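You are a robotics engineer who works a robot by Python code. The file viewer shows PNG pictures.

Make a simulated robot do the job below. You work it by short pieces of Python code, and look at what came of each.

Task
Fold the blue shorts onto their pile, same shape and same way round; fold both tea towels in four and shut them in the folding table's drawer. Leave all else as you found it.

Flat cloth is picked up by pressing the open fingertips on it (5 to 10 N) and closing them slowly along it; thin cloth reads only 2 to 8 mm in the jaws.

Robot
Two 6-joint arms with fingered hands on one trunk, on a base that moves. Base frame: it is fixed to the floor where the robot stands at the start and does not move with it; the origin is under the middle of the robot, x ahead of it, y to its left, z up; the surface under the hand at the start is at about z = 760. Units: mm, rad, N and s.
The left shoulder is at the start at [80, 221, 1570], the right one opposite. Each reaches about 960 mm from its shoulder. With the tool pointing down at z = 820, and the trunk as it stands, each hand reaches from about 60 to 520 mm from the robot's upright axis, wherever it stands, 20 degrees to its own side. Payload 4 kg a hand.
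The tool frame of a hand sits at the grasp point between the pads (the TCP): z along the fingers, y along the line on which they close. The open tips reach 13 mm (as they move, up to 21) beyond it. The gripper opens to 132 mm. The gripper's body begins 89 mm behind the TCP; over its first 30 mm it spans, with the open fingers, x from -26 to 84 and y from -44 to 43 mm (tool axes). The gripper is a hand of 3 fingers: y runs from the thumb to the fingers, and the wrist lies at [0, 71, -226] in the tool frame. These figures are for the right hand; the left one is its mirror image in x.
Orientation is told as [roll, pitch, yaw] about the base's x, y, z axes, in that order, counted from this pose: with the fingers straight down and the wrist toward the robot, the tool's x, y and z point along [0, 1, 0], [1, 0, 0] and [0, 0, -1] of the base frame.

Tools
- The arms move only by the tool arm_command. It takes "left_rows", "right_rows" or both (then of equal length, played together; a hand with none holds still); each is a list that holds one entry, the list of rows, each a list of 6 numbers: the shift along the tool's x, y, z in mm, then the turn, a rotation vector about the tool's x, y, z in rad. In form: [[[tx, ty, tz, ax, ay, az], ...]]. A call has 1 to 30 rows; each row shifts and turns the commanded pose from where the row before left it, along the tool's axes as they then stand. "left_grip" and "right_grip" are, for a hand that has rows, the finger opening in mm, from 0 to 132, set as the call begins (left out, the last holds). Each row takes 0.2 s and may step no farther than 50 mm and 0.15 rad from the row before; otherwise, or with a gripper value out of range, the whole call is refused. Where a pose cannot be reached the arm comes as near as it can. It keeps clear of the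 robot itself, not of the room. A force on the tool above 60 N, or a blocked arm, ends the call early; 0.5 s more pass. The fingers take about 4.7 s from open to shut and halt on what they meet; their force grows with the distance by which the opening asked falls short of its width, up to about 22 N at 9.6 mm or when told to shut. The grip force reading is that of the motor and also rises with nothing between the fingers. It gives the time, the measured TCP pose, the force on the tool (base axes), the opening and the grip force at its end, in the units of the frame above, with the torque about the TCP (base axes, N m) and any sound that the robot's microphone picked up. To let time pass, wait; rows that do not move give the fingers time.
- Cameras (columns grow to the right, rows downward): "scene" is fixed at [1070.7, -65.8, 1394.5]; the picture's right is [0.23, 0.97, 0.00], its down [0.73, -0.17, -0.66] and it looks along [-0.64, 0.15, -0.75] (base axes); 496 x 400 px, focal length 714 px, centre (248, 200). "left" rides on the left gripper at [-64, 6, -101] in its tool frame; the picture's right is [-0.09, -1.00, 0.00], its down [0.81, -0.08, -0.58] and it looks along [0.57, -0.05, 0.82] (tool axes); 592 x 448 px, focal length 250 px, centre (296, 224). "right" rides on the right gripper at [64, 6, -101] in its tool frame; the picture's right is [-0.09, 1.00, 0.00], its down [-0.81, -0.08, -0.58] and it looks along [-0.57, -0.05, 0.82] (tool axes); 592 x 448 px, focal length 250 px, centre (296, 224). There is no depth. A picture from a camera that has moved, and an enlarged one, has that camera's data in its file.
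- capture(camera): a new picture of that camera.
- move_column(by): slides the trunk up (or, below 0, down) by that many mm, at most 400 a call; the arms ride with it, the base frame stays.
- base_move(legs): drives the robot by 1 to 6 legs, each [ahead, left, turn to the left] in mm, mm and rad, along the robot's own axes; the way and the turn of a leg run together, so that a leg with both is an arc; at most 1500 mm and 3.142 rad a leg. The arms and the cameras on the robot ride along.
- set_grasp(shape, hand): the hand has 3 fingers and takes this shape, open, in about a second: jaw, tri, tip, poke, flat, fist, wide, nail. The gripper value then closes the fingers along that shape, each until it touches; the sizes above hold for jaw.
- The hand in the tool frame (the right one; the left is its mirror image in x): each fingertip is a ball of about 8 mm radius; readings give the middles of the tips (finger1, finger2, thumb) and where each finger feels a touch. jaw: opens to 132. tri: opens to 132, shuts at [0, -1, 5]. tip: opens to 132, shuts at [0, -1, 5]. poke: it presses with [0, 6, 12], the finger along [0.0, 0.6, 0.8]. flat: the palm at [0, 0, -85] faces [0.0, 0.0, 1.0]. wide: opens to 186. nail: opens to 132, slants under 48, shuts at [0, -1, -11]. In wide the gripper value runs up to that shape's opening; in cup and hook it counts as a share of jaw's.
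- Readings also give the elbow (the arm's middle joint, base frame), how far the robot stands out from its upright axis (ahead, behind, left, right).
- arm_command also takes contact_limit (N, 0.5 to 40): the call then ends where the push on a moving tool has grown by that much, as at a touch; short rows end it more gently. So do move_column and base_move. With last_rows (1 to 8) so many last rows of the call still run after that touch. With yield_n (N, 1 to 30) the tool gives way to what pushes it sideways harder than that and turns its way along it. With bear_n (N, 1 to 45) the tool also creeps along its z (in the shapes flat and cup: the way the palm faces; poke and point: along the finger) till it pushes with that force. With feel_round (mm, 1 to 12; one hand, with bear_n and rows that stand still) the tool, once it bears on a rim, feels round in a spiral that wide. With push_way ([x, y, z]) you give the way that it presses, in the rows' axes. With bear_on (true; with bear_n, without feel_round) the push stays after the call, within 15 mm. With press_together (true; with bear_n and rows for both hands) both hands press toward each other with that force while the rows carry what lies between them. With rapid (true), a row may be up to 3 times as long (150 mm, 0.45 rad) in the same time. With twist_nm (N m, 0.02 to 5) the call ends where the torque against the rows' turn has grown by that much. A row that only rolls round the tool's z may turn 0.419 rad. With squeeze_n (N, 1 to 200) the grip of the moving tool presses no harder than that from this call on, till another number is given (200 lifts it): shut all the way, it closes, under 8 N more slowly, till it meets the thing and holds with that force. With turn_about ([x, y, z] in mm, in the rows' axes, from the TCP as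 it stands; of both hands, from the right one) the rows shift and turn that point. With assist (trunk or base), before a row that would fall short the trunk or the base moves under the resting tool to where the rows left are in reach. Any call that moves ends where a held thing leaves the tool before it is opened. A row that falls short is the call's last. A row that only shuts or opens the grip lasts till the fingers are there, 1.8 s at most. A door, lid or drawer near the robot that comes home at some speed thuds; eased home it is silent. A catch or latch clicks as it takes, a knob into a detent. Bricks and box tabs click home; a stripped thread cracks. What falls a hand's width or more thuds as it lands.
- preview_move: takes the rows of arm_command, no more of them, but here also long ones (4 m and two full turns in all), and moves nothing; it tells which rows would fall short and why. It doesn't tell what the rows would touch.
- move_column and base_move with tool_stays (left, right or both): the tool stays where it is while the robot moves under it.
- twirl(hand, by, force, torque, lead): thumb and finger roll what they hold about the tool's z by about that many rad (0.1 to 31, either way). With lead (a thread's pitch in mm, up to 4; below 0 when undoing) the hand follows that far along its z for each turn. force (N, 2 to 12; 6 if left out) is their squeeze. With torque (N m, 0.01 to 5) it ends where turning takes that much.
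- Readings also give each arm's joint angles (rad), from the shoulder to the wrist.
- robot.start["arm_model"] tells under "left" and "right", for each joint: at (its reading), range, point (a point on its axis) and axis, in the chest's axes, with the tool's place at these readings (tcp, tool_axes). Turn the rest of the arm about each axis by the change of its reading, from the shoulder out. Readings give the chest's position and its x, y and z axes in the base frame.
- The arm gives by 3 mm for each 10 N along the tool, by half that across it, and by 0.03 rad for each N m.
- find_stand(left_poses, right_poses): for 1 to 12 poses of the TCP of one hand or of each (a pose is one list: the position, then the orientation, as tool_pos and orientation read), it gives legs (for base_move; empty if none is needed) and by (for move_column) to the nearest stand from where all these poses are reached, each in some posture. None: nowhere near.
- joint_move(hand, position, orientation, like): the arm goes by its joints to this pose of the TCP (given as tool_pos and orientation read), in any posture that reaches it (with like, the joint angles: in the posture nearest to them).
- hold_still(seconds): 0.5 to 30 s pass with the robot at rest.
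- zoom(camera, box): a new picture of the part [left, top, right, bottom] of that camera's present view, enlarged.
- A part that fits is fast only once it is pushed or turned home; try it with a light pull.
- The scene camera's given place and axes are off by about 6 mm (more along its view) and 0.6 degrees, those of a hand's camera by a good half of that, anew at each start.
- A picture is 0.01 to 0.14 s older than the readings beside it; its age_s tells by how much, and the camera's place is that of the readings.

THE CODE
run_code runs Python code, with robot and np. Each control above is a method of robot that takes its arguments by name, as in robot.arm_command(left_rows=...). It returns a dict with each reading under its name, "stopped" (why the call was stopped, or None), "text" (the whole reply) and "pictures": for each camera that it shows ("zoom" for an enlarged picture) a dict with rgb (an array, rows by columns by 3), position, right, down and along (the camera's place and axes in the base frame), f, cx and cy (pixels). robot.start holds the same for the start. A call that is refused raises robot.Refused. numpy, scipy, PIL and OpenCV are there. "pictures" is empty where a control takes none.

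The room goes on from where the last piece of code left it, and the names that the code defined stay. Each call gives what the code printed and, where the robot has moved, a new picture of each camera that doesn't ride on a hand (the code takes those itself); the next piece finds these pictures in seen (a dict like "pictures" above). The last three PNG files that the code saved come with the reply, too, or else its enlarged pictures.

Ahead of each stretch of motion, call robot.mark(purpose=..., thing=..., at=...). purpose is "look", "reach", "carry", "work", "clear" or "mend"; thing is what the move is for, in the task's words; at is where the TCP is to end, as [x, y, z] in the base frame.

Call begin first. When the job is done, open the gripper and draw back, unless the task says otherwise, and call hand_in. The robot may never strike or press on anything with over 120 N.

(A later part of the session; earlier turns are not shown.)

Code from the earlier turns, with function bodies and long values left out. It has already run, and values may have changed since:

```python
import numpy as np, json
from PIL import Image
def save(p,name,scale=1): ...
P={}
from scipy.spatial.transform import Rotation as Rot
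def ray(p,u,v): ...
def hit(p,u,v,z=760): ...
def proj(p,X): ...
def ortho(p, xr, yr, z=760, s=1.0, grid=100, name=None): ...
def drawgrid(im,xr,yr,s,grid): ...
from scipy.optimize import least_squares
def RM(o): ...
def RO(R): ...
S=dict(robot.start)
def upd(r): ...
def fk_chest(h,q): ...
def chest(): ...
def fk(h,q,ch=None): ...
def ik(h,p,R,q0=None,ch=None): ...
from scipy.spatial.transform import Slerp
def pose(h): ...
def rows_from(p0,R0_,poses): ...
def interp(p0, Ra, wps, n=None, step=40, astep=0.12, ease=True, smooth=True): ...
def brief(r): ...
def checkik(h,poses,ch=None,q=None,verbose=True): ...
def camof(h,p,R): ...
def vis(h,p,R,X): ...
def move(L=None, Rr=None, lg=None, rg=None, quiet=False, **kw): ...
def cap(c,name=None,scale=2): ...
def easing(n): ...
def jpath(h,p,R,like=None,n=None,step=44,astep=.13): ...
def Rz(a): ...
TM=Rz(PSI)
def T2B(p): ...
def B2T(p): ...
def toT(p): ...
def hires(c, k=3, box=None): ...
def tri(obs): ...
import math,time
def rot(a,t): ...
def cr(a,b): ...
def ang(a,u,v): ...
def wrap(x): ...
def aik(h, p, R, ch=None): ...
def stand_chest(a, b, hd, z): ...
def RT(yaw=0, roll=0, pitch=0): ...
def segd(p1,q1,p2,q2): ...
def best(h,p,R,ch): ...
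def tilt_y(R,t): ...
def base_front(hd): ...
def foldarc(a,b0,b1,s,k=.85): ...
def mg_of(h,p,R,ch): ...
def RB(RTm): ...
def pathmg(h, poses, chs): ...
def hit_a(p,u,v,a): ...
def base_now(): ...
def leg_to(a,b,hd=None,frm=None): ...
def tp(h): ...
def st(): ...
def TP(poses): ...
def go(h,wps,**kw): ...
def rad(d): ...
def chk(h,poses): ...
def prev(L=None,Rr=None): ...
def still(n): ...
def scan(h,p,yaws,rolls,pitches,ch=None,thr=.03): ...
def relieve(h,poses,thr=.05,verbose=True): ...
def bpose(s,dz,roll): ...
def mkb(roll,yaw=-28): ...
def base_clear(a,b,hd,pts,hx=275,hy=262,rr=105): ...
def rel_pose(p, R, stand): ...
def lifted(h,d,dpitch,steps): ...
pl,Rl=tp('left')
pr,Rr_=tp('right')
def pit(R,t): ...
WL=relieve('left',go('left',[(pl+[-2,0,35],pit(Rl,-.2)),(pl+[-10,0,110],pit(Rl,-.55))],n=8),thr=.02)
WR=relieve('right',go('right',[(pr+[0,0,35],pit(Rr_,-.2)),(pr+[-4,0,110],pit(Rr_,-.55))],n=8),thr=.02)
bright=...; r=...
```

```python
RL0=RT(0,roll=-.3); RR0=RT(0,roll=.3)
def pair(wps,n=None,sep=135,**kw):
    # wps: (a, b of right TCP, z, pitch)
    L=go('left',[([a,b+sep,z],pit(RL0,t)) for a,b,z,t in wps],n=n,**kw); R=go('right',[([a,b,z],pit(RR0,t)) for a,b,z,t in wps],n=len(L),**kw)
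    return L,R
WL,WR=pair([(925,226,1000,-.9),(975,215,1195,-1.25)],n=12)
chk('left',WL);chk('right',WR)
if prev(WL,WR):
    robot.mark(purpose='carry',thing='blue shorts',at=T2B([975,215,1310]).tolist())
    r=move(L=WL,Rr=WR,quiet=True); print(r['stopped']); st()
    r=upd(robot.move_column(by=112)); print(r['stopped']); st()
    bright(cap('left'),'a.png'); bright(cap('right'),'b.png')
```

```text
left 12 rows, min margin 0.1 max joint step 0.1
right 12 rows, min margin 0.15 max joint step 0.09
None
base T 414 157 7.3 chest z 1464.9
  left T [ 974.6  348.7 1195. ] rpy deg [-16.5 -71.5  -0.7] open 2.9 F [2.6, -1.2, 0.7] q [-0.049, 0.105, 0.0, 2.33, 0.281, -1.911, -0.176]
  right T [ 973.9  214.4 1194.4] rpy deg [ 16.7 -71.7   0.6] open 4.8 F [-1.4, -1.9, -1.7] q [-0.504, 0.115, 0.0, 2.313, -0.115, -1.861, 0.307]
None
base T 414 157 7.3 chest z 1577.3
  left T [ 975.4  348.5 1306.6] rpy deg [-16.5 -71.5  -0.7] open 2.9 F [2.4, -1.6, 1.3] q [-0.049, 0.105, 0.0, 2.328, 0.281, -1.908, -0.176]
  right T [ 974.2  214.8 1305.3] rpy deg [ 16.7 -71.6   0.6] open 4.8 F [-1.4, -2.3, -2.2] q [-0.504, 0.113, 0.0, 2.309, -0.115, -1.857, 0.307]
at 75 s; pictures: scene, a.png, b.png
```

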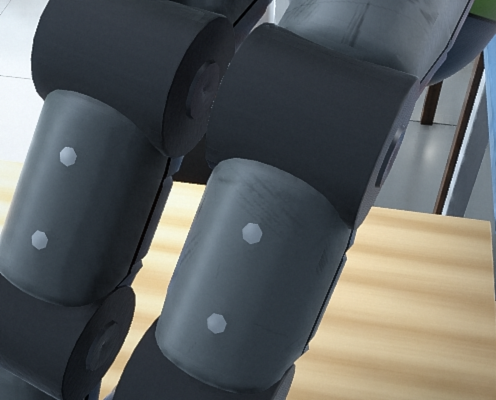

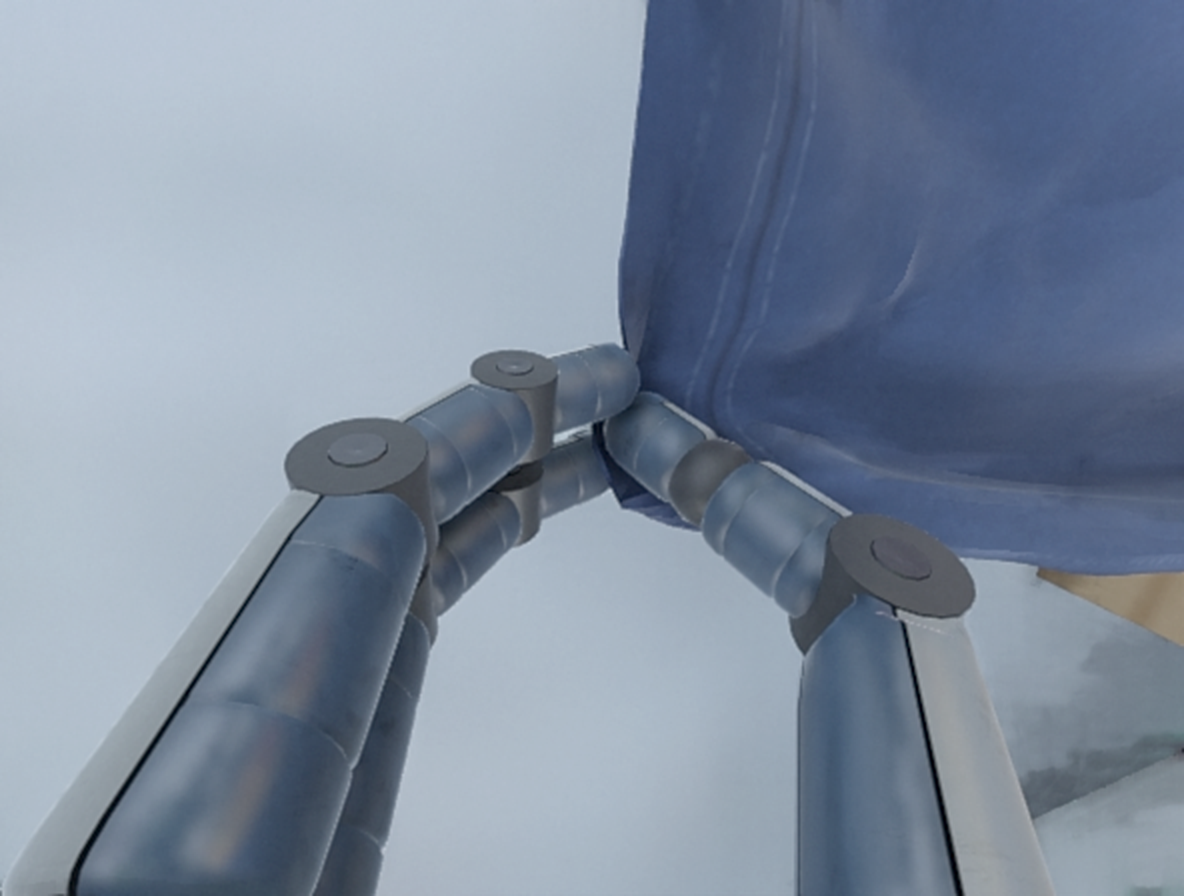

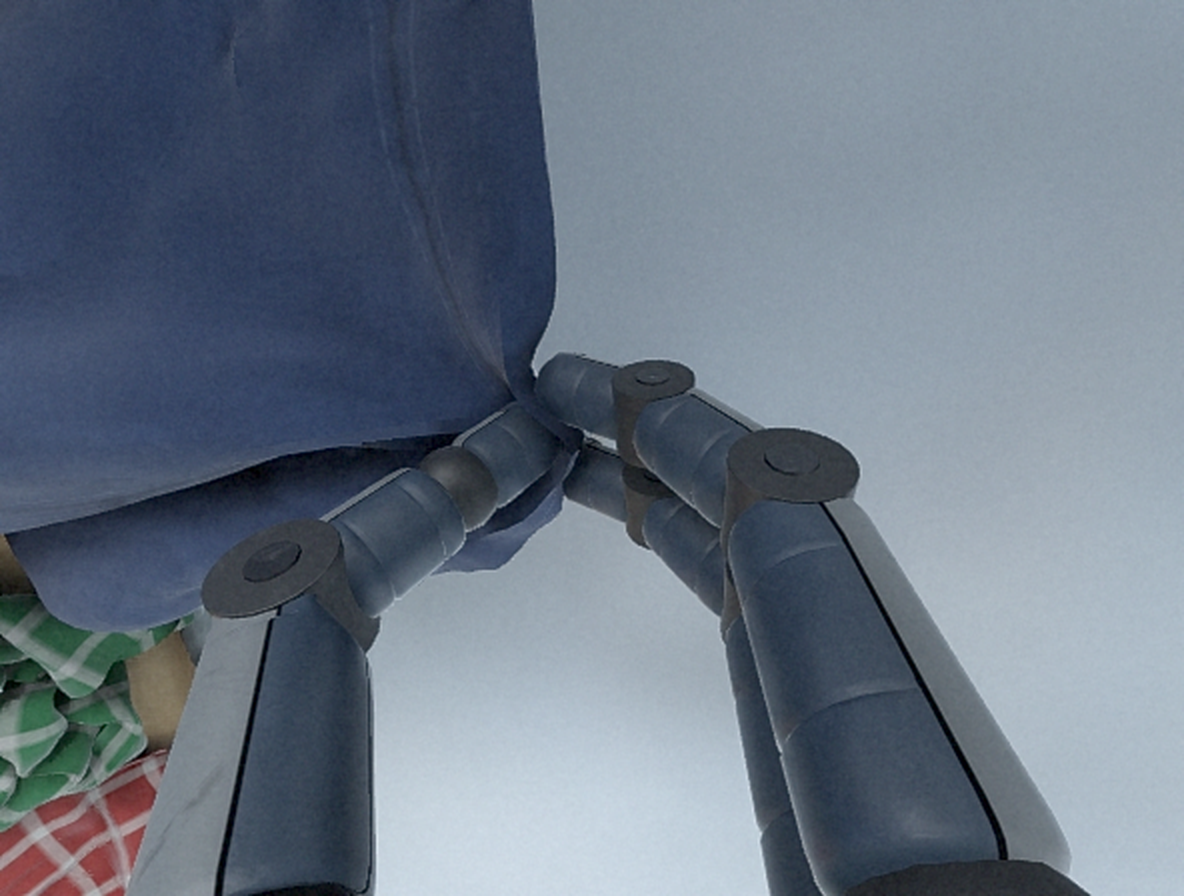

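```python
robot.mark(purpose='carry',thing='blue shorts',at=T2B([640,190,1306]).tolist())
r=upd(robot.base_move(legs=[leg_to(85,140,rad(7.3))])); print(r['stopped']); st()
bright(cap('scene'),'c.png',g=.8); bright(cap('left'),'a.png'); bright(cap('right'),'b.png')
```

```text
None
base T 81 143 7.8 chest z 1577.3
  left T [ 639.6  332.8 1307.9] rpy deg [-16.5 -71.6  -0.5] open 2.9 F [3.3, -1.2, 1.0] q [-0.049, 0.103, 0.0, 2.33, 0.281, -1.909, -0.176]
  right T [ 639.2  199.4 1306.9] rpy deg [ 16.7 -71.8   0.8] open 4.8 F [-0.9, -1.4, -1.6] q [-0.506, 0.112, 0.0, 2.313, -0.117, -1.859, 0.309]
at 78 s; pictures: scene, c.png, a.png, b.png
```

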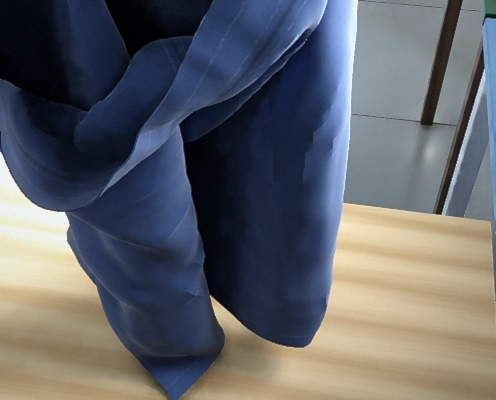

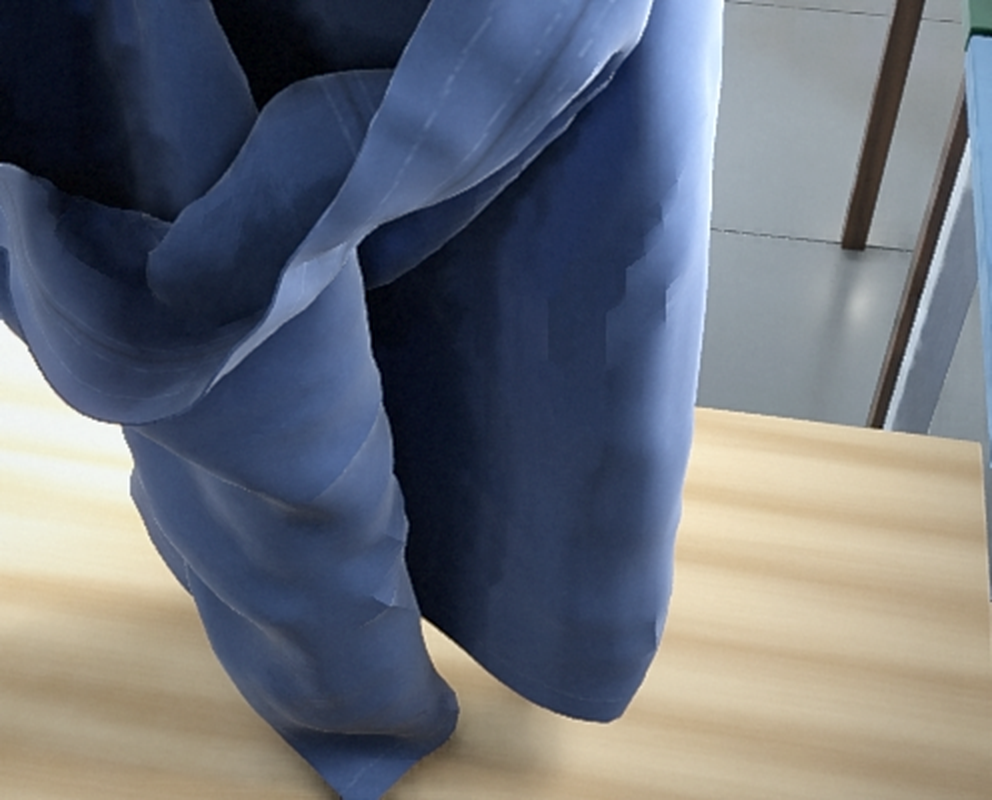

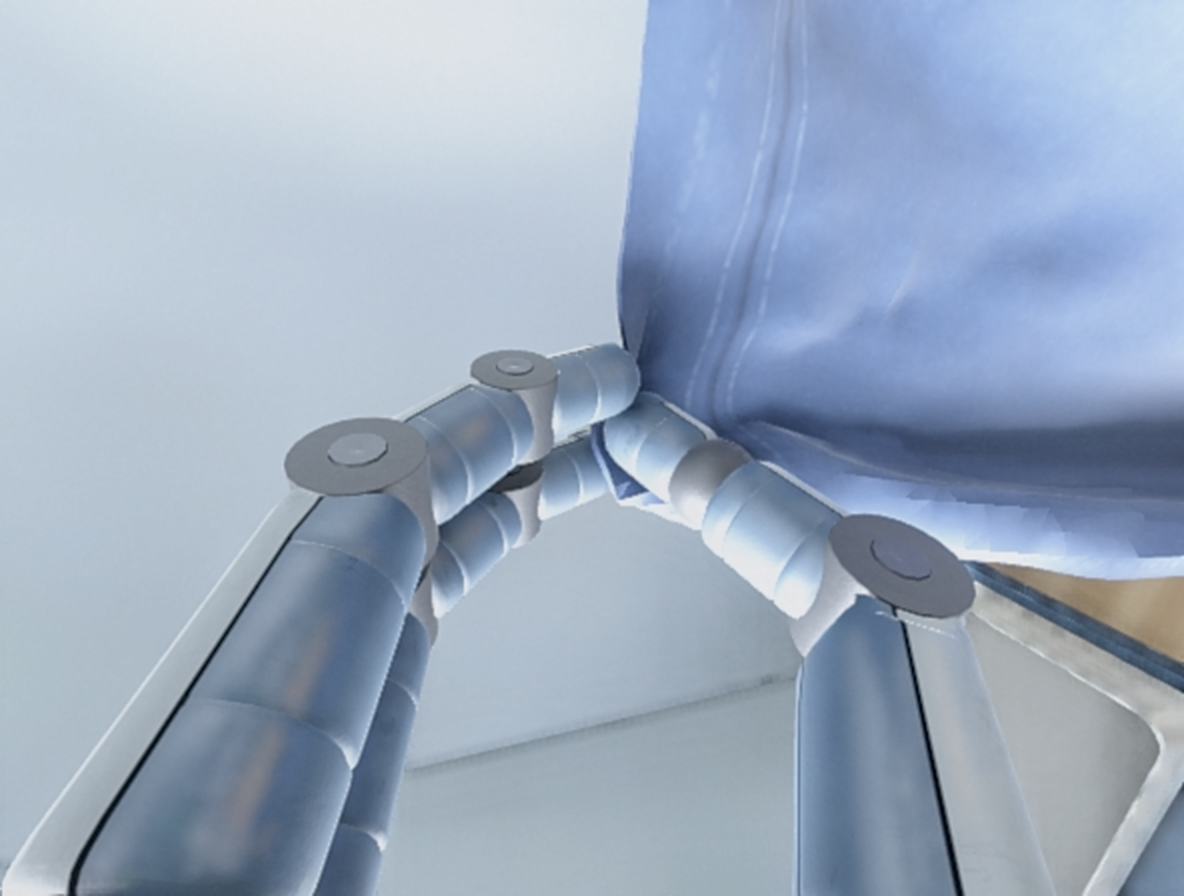

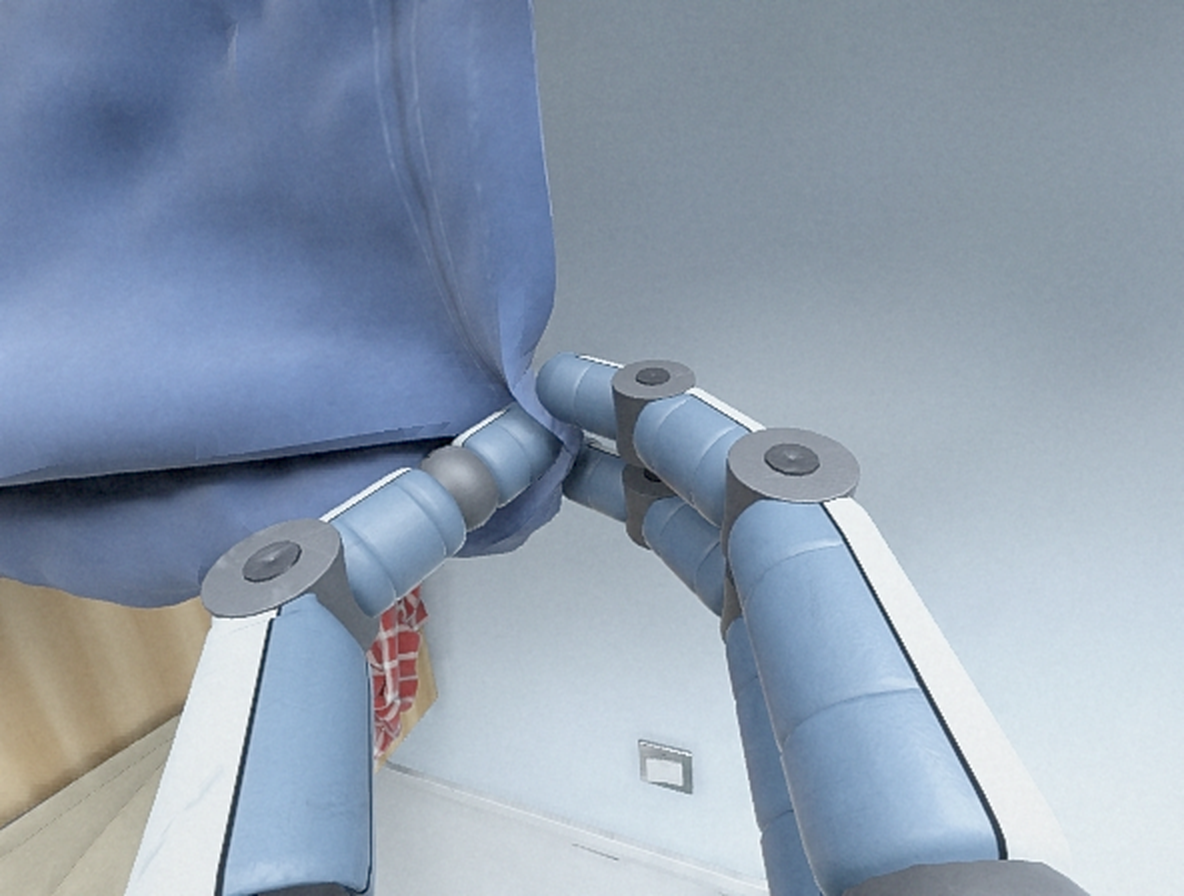

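```python
def gaps(h):
    f=np.array(S[h+'_fingertips']); return [round(float(np.linalg.norm(f[i]-f[2])-16),1) for i in(0,1)]
print(gaps('left'),gaps('right'))
pr,Rr_=tp('right')
def Rdir(z,y):
    z=np.array(z,float); z/=np.linalg.norm(z); y=np.array(y,float); y-=z*(y@z); y/=np.linalg.norm(y); return np.stack([np.cross(y,z),y,z],1)
W1=go('right',[([636,235,1195],Rdir([.88,.42,-.2],[0,0,1]))],n=7)
chk('right',W1)
if prev(None,W1):
    robot.mark(purpose='mend',thing='blue shorts',at=T2B([636,235,1195]).tolist())
    r=move(Rr=W1,quiet=True); print(r['stopped'])
    p1,R1=tp('right')
    W2=TP([(p1,R1)]*2+[(p1-R1[:,2]*4,R1)])+TP(interp(p1-R1[:,2]*4,R1,[(p1-R1[:,2]*70+[0,-10,-10],R1),(np.array([560,60,1060.]),Rdir([.35,.9,-.25],[0,0,1]))],n=11))
    chk('right',W2)
    if prev(None,W2):
        r=move(Rr=W2,rg=70,quiet=True); print(r['stopped']); st()
        P['s12']=cap('scene'); P['r12']=cap('right'); bright(P['s12'],'a.png',g=.7); bright(P['r12'],'b.png')
```

```text
[1.1, 2.3] [0.8, 1.6]
right 7 rows, min margin 0.2 max joint step 0.09
None
right 14 rows, min margin 0.27 max joint step 0.24
None
base T 81 143 7.8 chest z 1577.3
  left T [ 641.3  332.5 1306.8] rpy deg [-16.4 -71.5  -0.5] open 1.9 F [2.8, -0.9, 0.0] q [-0.049, 0.103, 0.0, 2.33, 0.281, -1.908, -0.176]
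  right T [ 557.1   56.9 1060.5] rpy deg [  0.4 -74.8  68.1] open 70.2 F [-1.7, -0.1, 0.1] q [0.339, -0.218, 0.0, 1.859, 0.599, -1.531, -1.391]
at 88 s; pictures: scene, a.png, b.png
```

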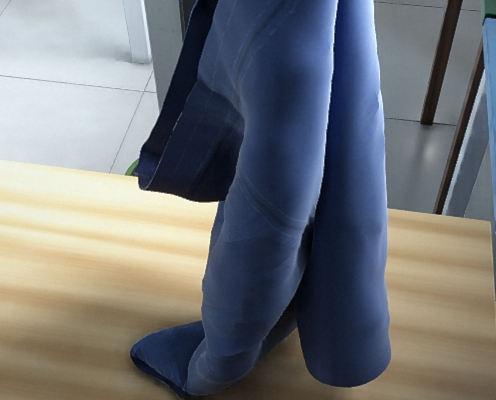

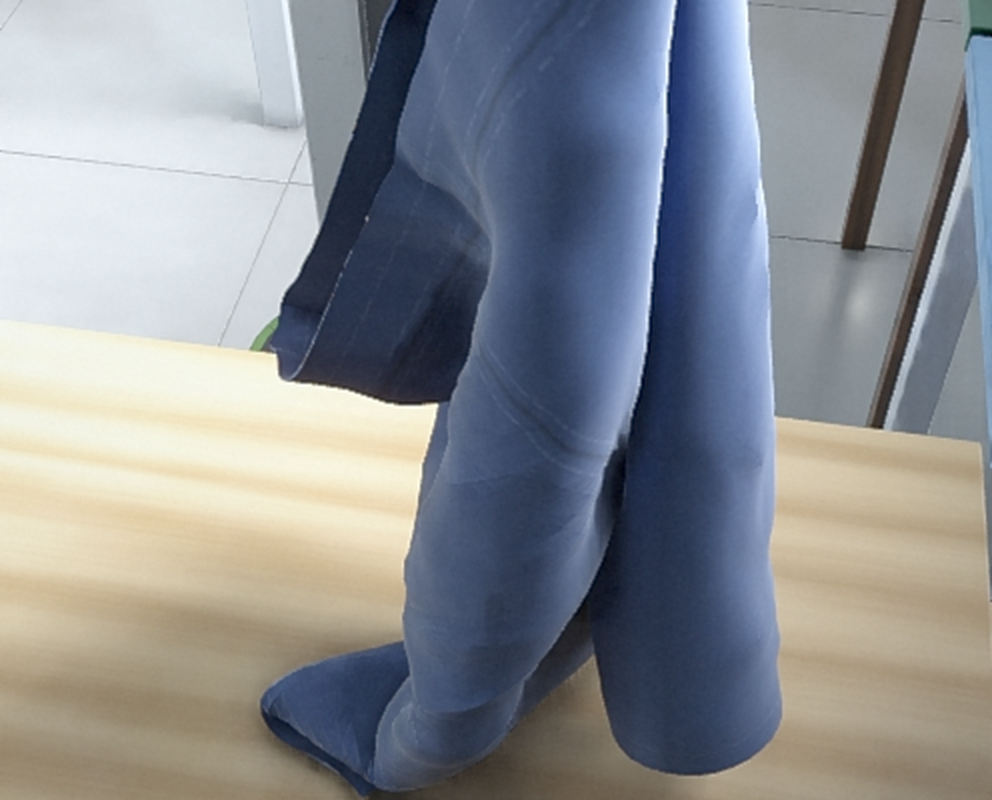

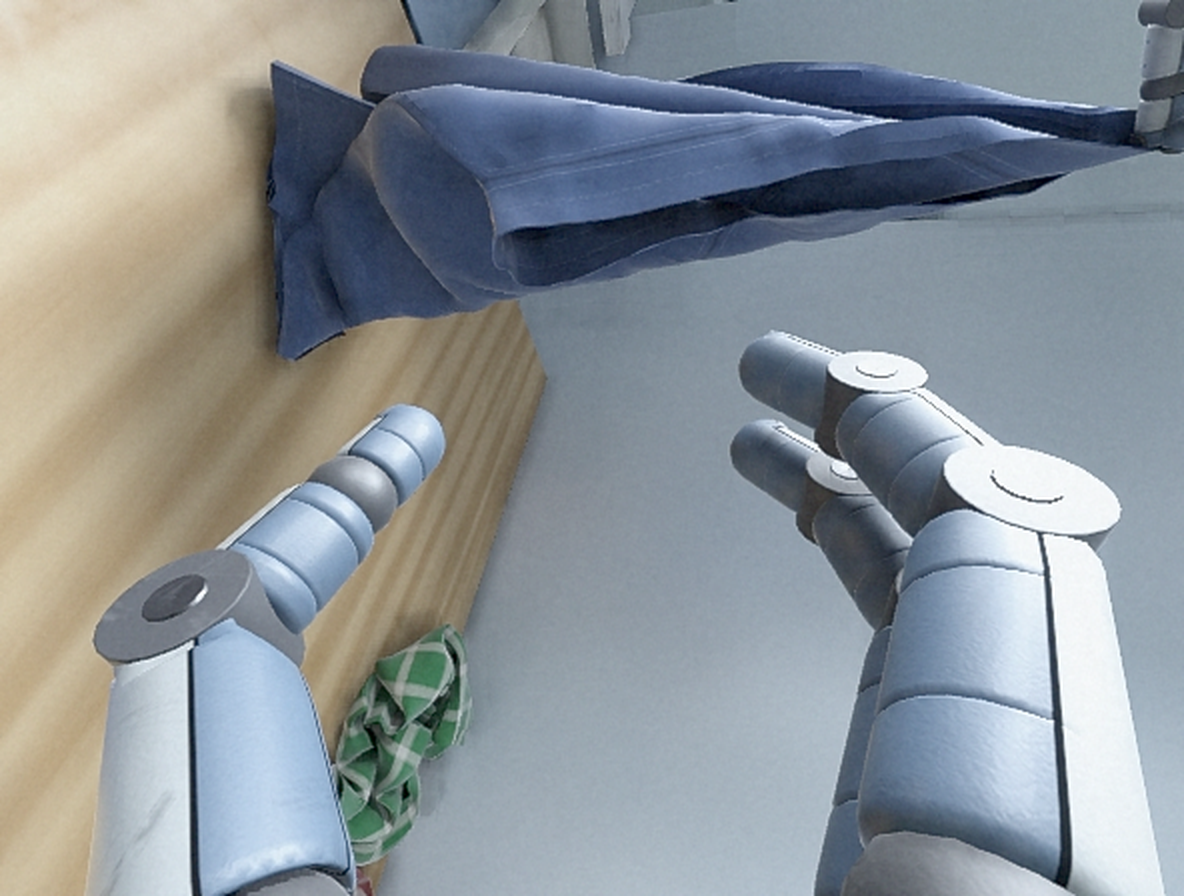

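```python
s0=robot.start
def tipsB(r,h): return np.array(r[h+'_tool_pos'])+np.array(r[h+'_fingertips'])@RM(r[h+'_orientation']).T
print(proj(P['scene'],tipsB(s0,'left'))[0].round(1))
crop=Image.fromarray(np.asarray(P['scene']['rgb']).astype('uint8')).crop((330,20,496,240)).resize((166*5,220*5),Image.LANCZOS); crop.save('a.png')
# table corner and edges from the hand cameras
print('corner',hit(toT(P['l9']),1098/2,508/2,760),hit(toT(P['left']),581/2,447/2,760),hit(toT(P['l8']),1080/2,705/2,760))
print('scene corner',hit(toT(P['scene']),490,221.5,760),[hit(toT(P['s12']),u,v,760).round(1) for u,v in[(0,160.5),(135,175.5),(400,209)]])
z=robot.zoom(camera='right',box=[170,20,330,190])['pictures']['zoom']; bright(z,'b.png',sc=1.6)
z=robot.zoom(camera='scene',box=[110,110,260,230])['pictures']['zoom']; bright(z,'c.png',g=.55,sc=1.8)
```

```text
[[397.1 154.2]
 [424.6 150.8]
 [352.3  43.8]]
corner [425.28517209 548.21594809 760.        ] [431.77050943 547.23321811 760.        ] [426.13679328 553.03920656 760.        ]
scene corner [440.53096505 551.4364471  760.        ] [array([453.9, -42.6, 760. ]), array([447.1, 129.3, 760. ]), array([440.8, 448.8, 760. ])]
at 91 s; pictures: a.png, b.png, c.png
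```

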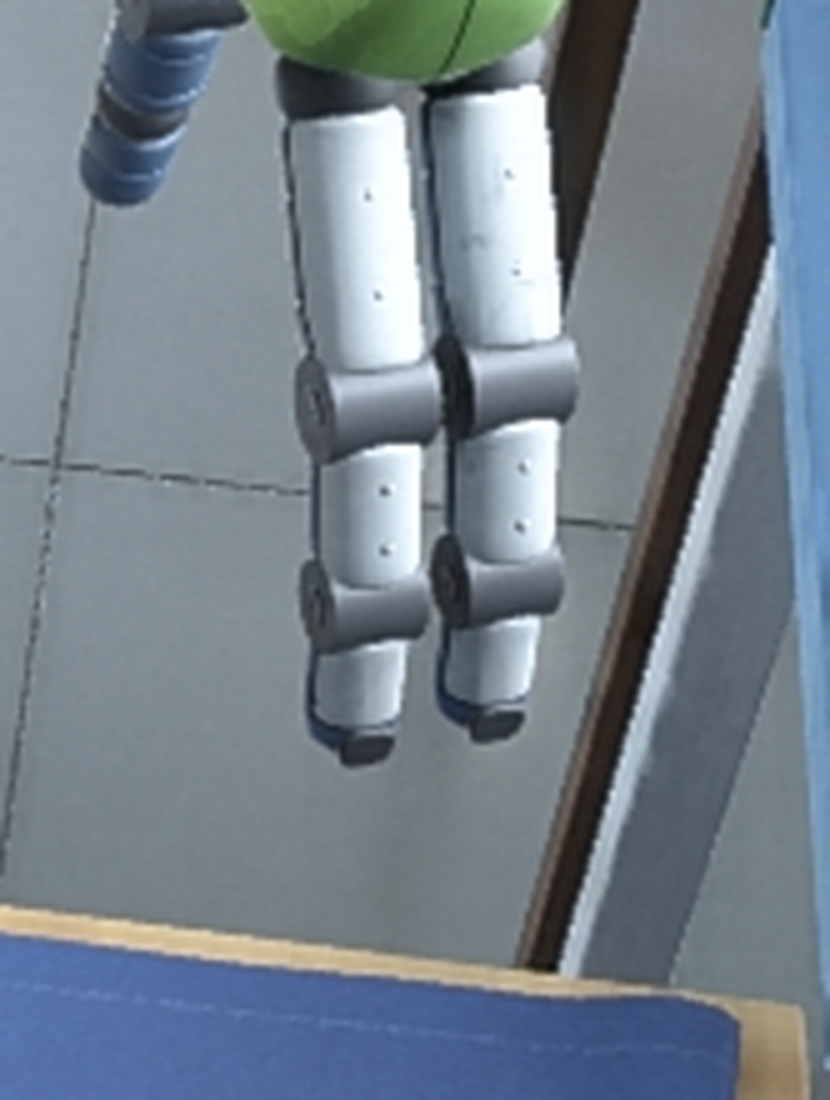

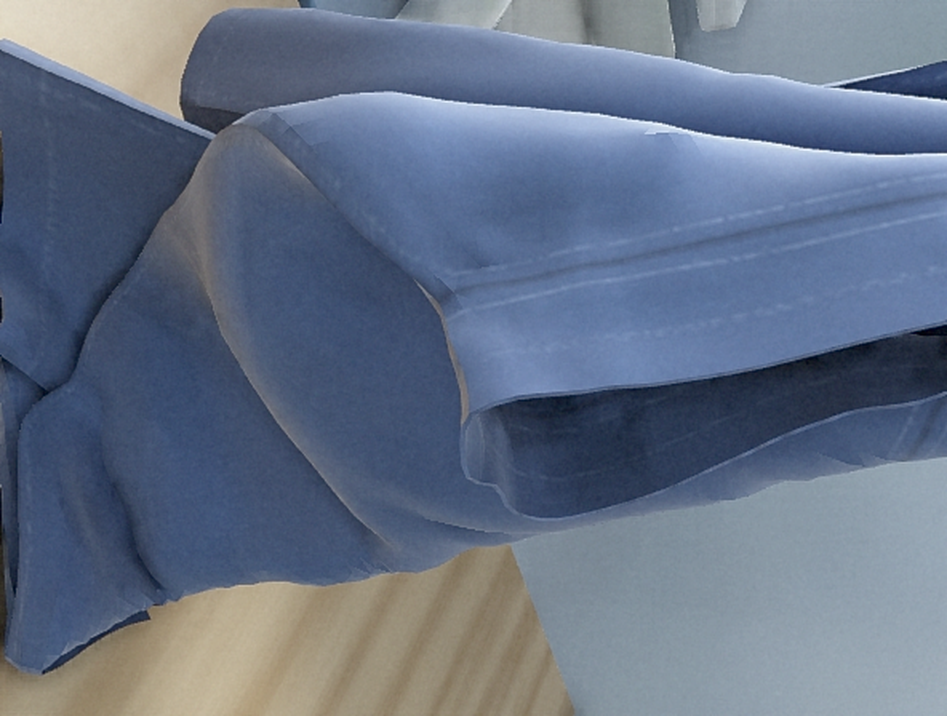

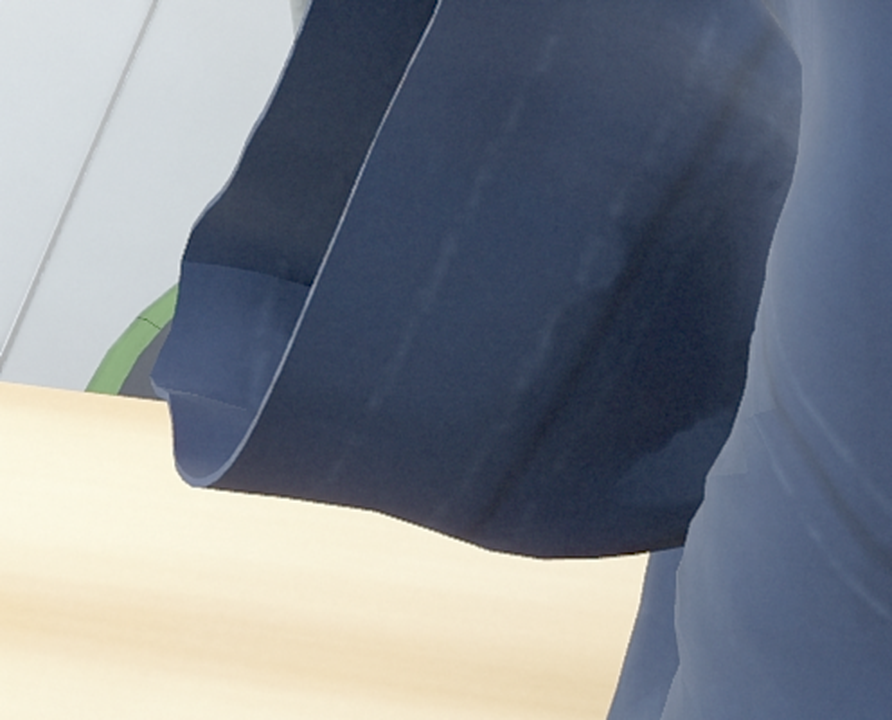

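```python
obs=np.array([[330+352/5,20+708/5],[330+484/5,20+683/5],[330+122/5,20+165/5]]); X3=tipsB(s0,'left')
def fixcam(p,x):
    q=dict(p); Q=Rot.from_rotvec(x[:3]).as_matrix()
    for k in['right','down','along']: q[k]=Q@np.array(p[k])
    q['position']=np.array(p['position'])+x[3:]; return q
def f(x):
    c=fixcam(P['scene'],x); t=toT(c)
    r=list((proj(c,X3)[0]-obs).ravel()/1.5)
    r+=list((hit(t,490,221.5,760)[:2]-[432,550])/3)+[(hit(t,u,v,760)[0]-434)/2 for u,v in[(0,160.5),(135,175.5),(400,209)]]
    return np.r_[r,x[:3]/.0105,x[3:]/7]
sol=least_squares(f,np.zeros(6)); SX=sol.x; print(SX.round(4),sol.fun.round(1))
def sT(p): return toT(fixcam(p,SX))
s=sT(P['s12']); rr=toT(P['r12'])
for nm,a,b in[('corner seam',(140,175.5),(248,123)),('loop bottom',(143,190),(250,134)),('band seam',(190,197),(243,94))]:
    print(nm,tri([(s,*a),(rr,*b)]))
```

```text
[-0.0077  0.0105 -0.0092  0.8506 -3.5013  5.2192] [-0.2 -0.2  0.4  0.6 -0.5 -0.6  0.7 -0.5  1.  -0.7 -0.8 -0.7  1.  -0.9
  0.1 -0.5  0.7]
corner seam (array([613.64771667, 205.82853612, 964.50072738]), [1.9, 1.9])
loop bottom (array([628.27050882, 210.24405406, 960.78399586]), [0.4, 0.4])
band seam (array([609.04527086, 248.96502153, 944.04806701]), [5.2, 5.2])
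at 91 s; pictures: none, as the robot has not moved
```

```python
G=np.array([625,229,981.])
for sx in[.1,.25,.4,.55]:
    for sz in[-.3,-.5]:
        R=Rdir([sx,.9,sz],[1,0,0]); o=aik('right',T2B(G),TM@R); o2=aik('right',T2B(G-70*R[:,2]),TM@R); print(sx,sz,o[0][0].round(2),round(o[0][1],2),round(o2[0][1],2))
```

```text
0.1 -0.3 [-0.02  0.56  0.    0.41  1.08 -1.78 -0.53] 0.23 0.03
0.1 -0.5 [-0.06  0.43  0.    0.77  1.   -1.82 -0.24] 0.19 0.0
0.25 -0.3 [-0.03  0.34  0.    0.78  1.18 -1.7  -0.38] 0.3 0.13
0.25 -0.5 [-0.06  0.3   0.    0.98  1.04 -1.72 -0.16] 0.29 0.11
0.4 -0.3 [-0.04  0.22  0.    0.96  1.24 -1.58 -0.31] 0.43 0.26
0.4 -0.5 [-0.08  0.19  0.    1.12  1.07 -1.59 -0.12] 0.41 0.24
0.55 -0.3 [-0.07  0.13  0.    1.07  1.28 -1.44 -0.28] 0.56 0.41
0.55 -0.5 [-0.1   0.11  0.    1.22  1.09 -1.46 -0.09] 0.54 0.38
at 91 s; pictures: none, as the robot has not moved
```

```python
RG=Rdir([.25,.9,-.33],[1,0,0])
W=go('right',[(G-RG[:,2]*60,RG)],n=14); chk('right',W)
if prev(None,W):
    robot.mark(purpose='mend',thing='blue shorts',at=T2B(G).tolist())
    r=move(Rr=W,rg=60,quiet=True); print(r['stopped']); st()
    P['s13']=cap('scene'); P['r13']=cap('right'); bright(P['s13'],'a.png',g=.7); bright(P['r13'],'b.png')
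    print(proj(toT(P['r13']),[[613.6,205.8,964.5],[628.3,210.2,960.8],G])[0]*2)
```

```text
right 14 rows, min margin 0.15 max joint step 0.1
None
base T 81 143 7.8 chest z 1577.3
  left T [ 641.5  332.5 1306.7] rpy deg [-16.4 -71.5  -0.5] open 1.9 F [2.9, -0.7, 0.0] q [-0.049, 0.101, 0.0, 2.332, 0.281, -1.909, -0.176]
  right T [ 610.3  174.8 1000.6] rpy deg [ 70.4  -5.  -13.8] open 59.7 F [-1.5, -0.5, -0.7] q [0.086, 0.204, 0.0, 1.075, 1.129, -1.854, -0.271]
[[577.30972965 420.03307141]
 [614.64340544 408.42675163]
 [591.25296894 331.29525959]]
at 94 s; pictures: scene, a.png, b.png
```

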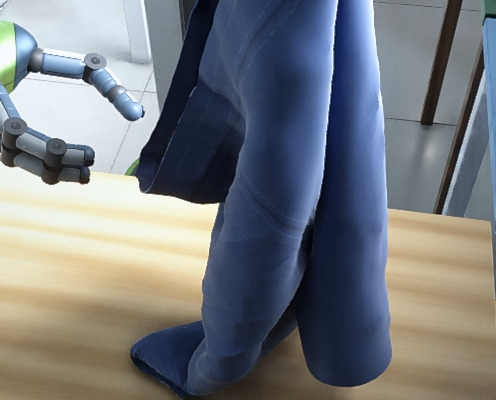

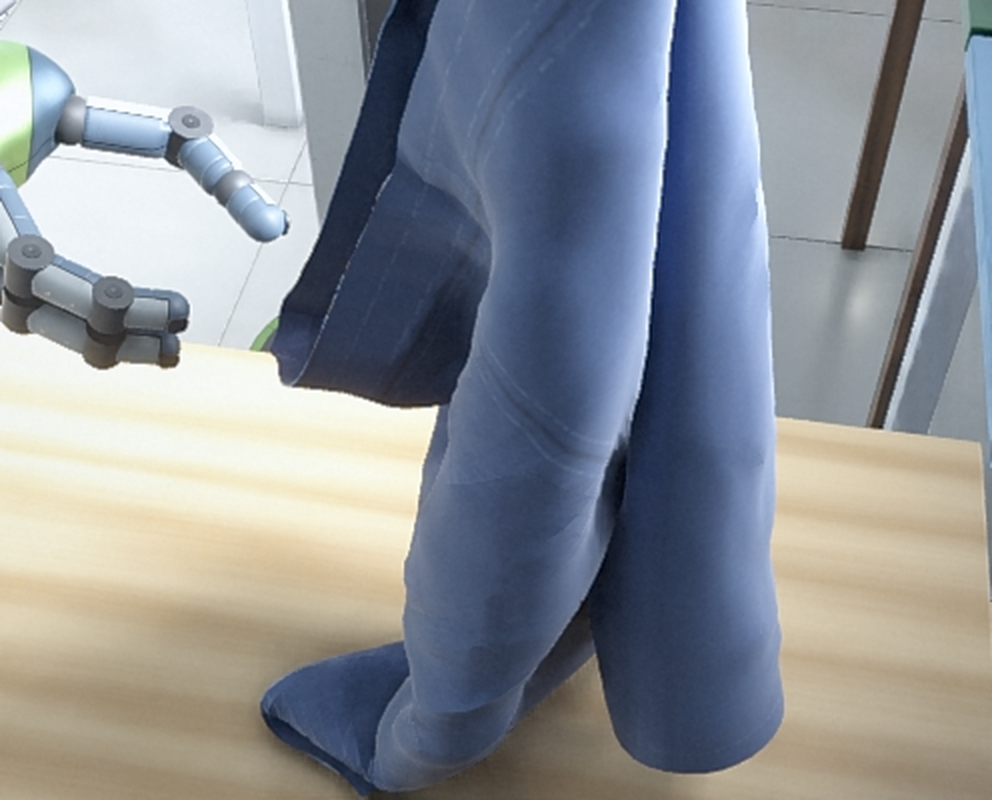

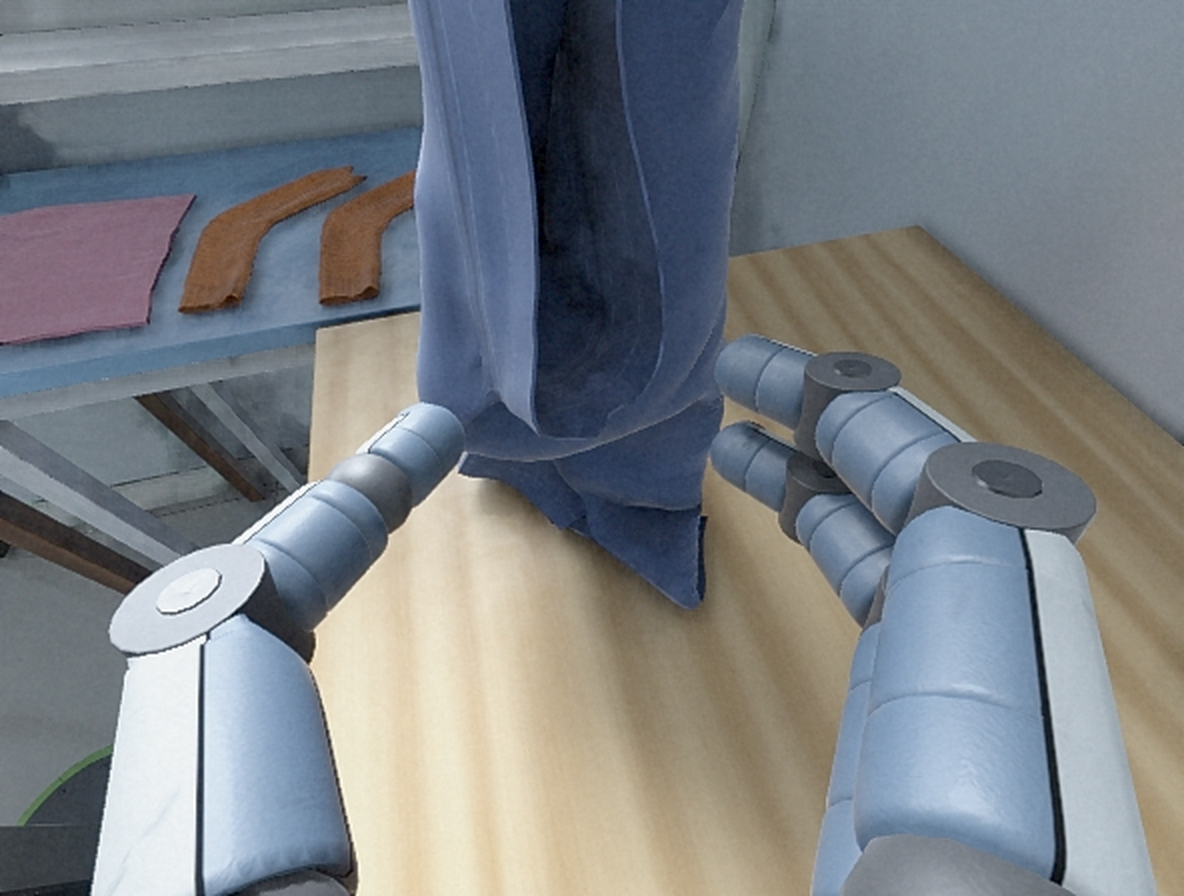

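```python
W=go('right',[(G+[0,1,-3],RG)],n=5); W+=[W[-1]]*8
r=move(Rr=W[:4],quiet=True); r=move(Rr=W[4:],rg=0,quiet=True); print(r['stopped']); st(); print(gaps('left'),gaps('right'))
bright(cap('right'),'a.png'); z=robot.zoom(camera='left',box=[220,130,400,290])['pictures']['zoom']; bright(z,'b.png',sc=1.5)
```

```text
None
base T 81 143 7.8 chest z 1577.3
  left T [ 641.7  332.6 1306.5] rpy deg [-16.5 -71.5  -0.5] open 1.9 F [2.8, -1.0, -0.5] q [-0.049, 0.101, 0.0, 2.332, 0.281, -1.909, -0.176]
  right T [624.9 229.9 979.1] rpy deg [ 70.3  -5.  -13.8] open 0.0 F [-1.4, 0.0, 0.4] q [-0.035, 0.314, 0.0, 0.852, 1.157, -1.703, -0.328]
[-3.2, -0.7] [1.5, 1.5]
at 99 s; pictures: scene, a.png, b.png
```

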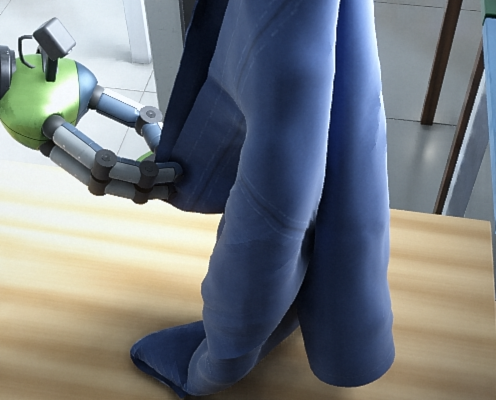

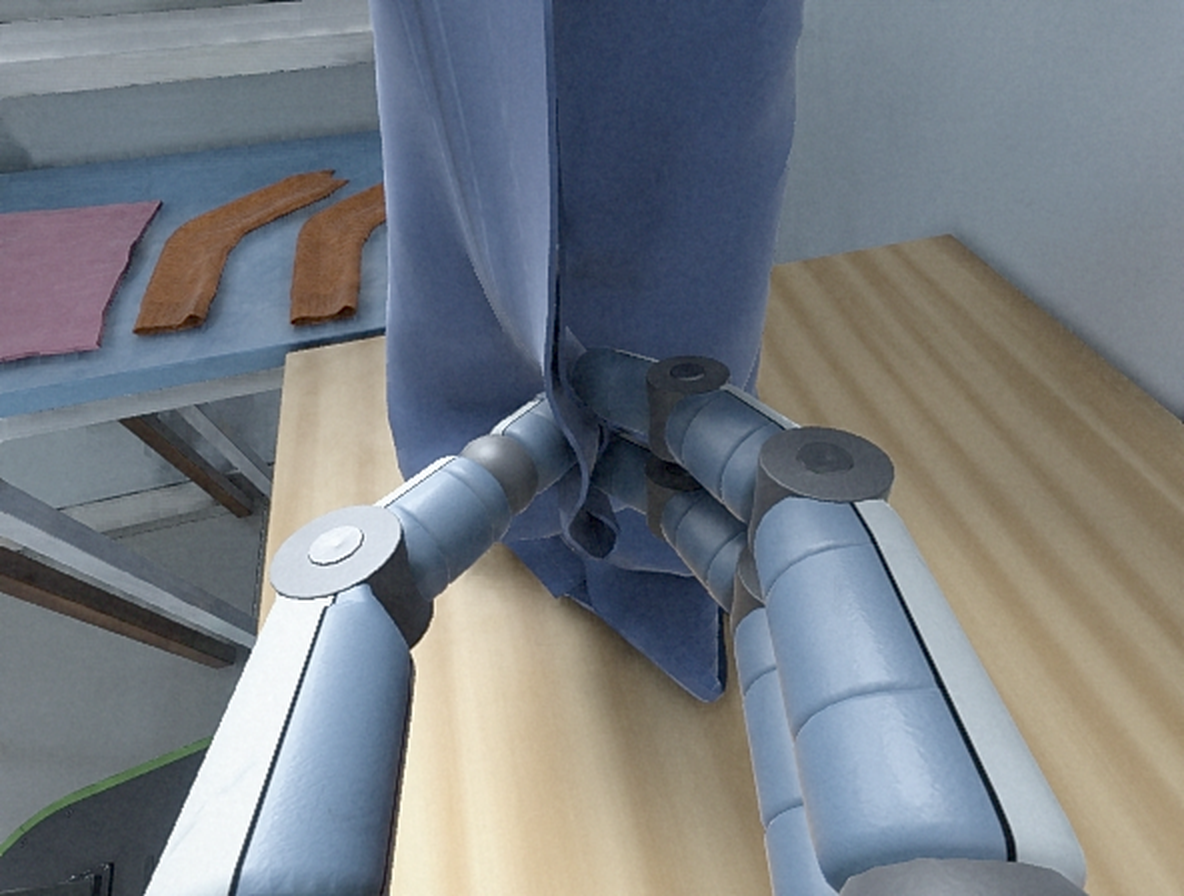

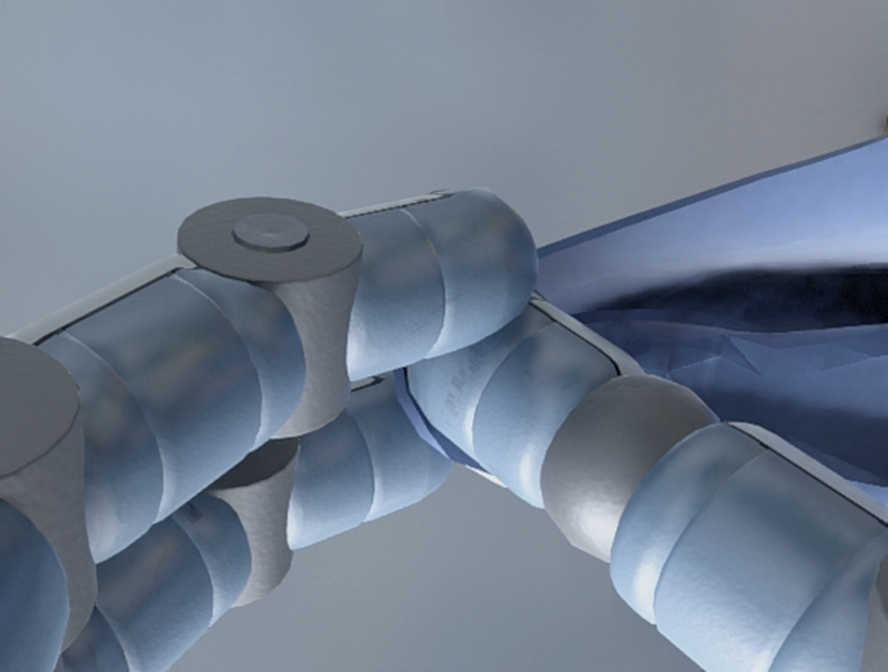

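```python
pl,Rl=tp('left'); pr,Rr_=tp('right')
Rend=pit(RT(0),-1.25); sl=Slerp([0,1],Rot.from_matrix(np.array([Rr_,Rend])))
th0=math.atan2(pl[1]-pr[1],pl[2]-pr[2]); W=[]
for s in easing(15):
    th=th0+(math.pi/2-th0)*s; rr_=343-13*min(1,s*4)
    W.append((np.array([pr[0]+(pl[0]-pr[0])*s,pl[1]-rr_*math.sin(th),pl[2]-rr_*math.cos(th)]),sl(s).as_matrix()))
W=relieve('right',TP(W),thr=.03); chk('right',W)
if prev(None,W):
    robot.mark(purpose='mend',thing='blue shorts',at=W[-1][0].tolist())
    r=move(Rr=W,quiet=True); print(r['stopped']); st(); print(gaps('left'),gaps('right'))
    bright(cap('scene'),'a.png'); bright(cap('left'),'b.png'); bright(cap('right'),'c.png')
```

```text
right 15 rows, min margin 0.07 max joint step 0.21
None
base T 81 143 7.8 chest z 1577.3
  left T [ 641.8  331.9 1306.9] rpy deg [-16.7 -71.6  -0.3] open 1.4 F [1.6, -3.5, 1.5] q [-0.049, 0.103, 0.0, 2.33, 0.283, -1.908, -0.176]
  right T [6.4150e+02 8.0000e-01 1.3047e+03] rpy deg [  1.1 -71.7  -1.2] open 0.0 F [0.3, 0.3, -1.4] q [-0.124, -0.042, 0.0, 2.505, -0.14, -1.916, 0.18]
[-3.2, -1.3] [0.4, 0.1]
at 104 s; pictures: scene, a.png, b.png, c.png
```

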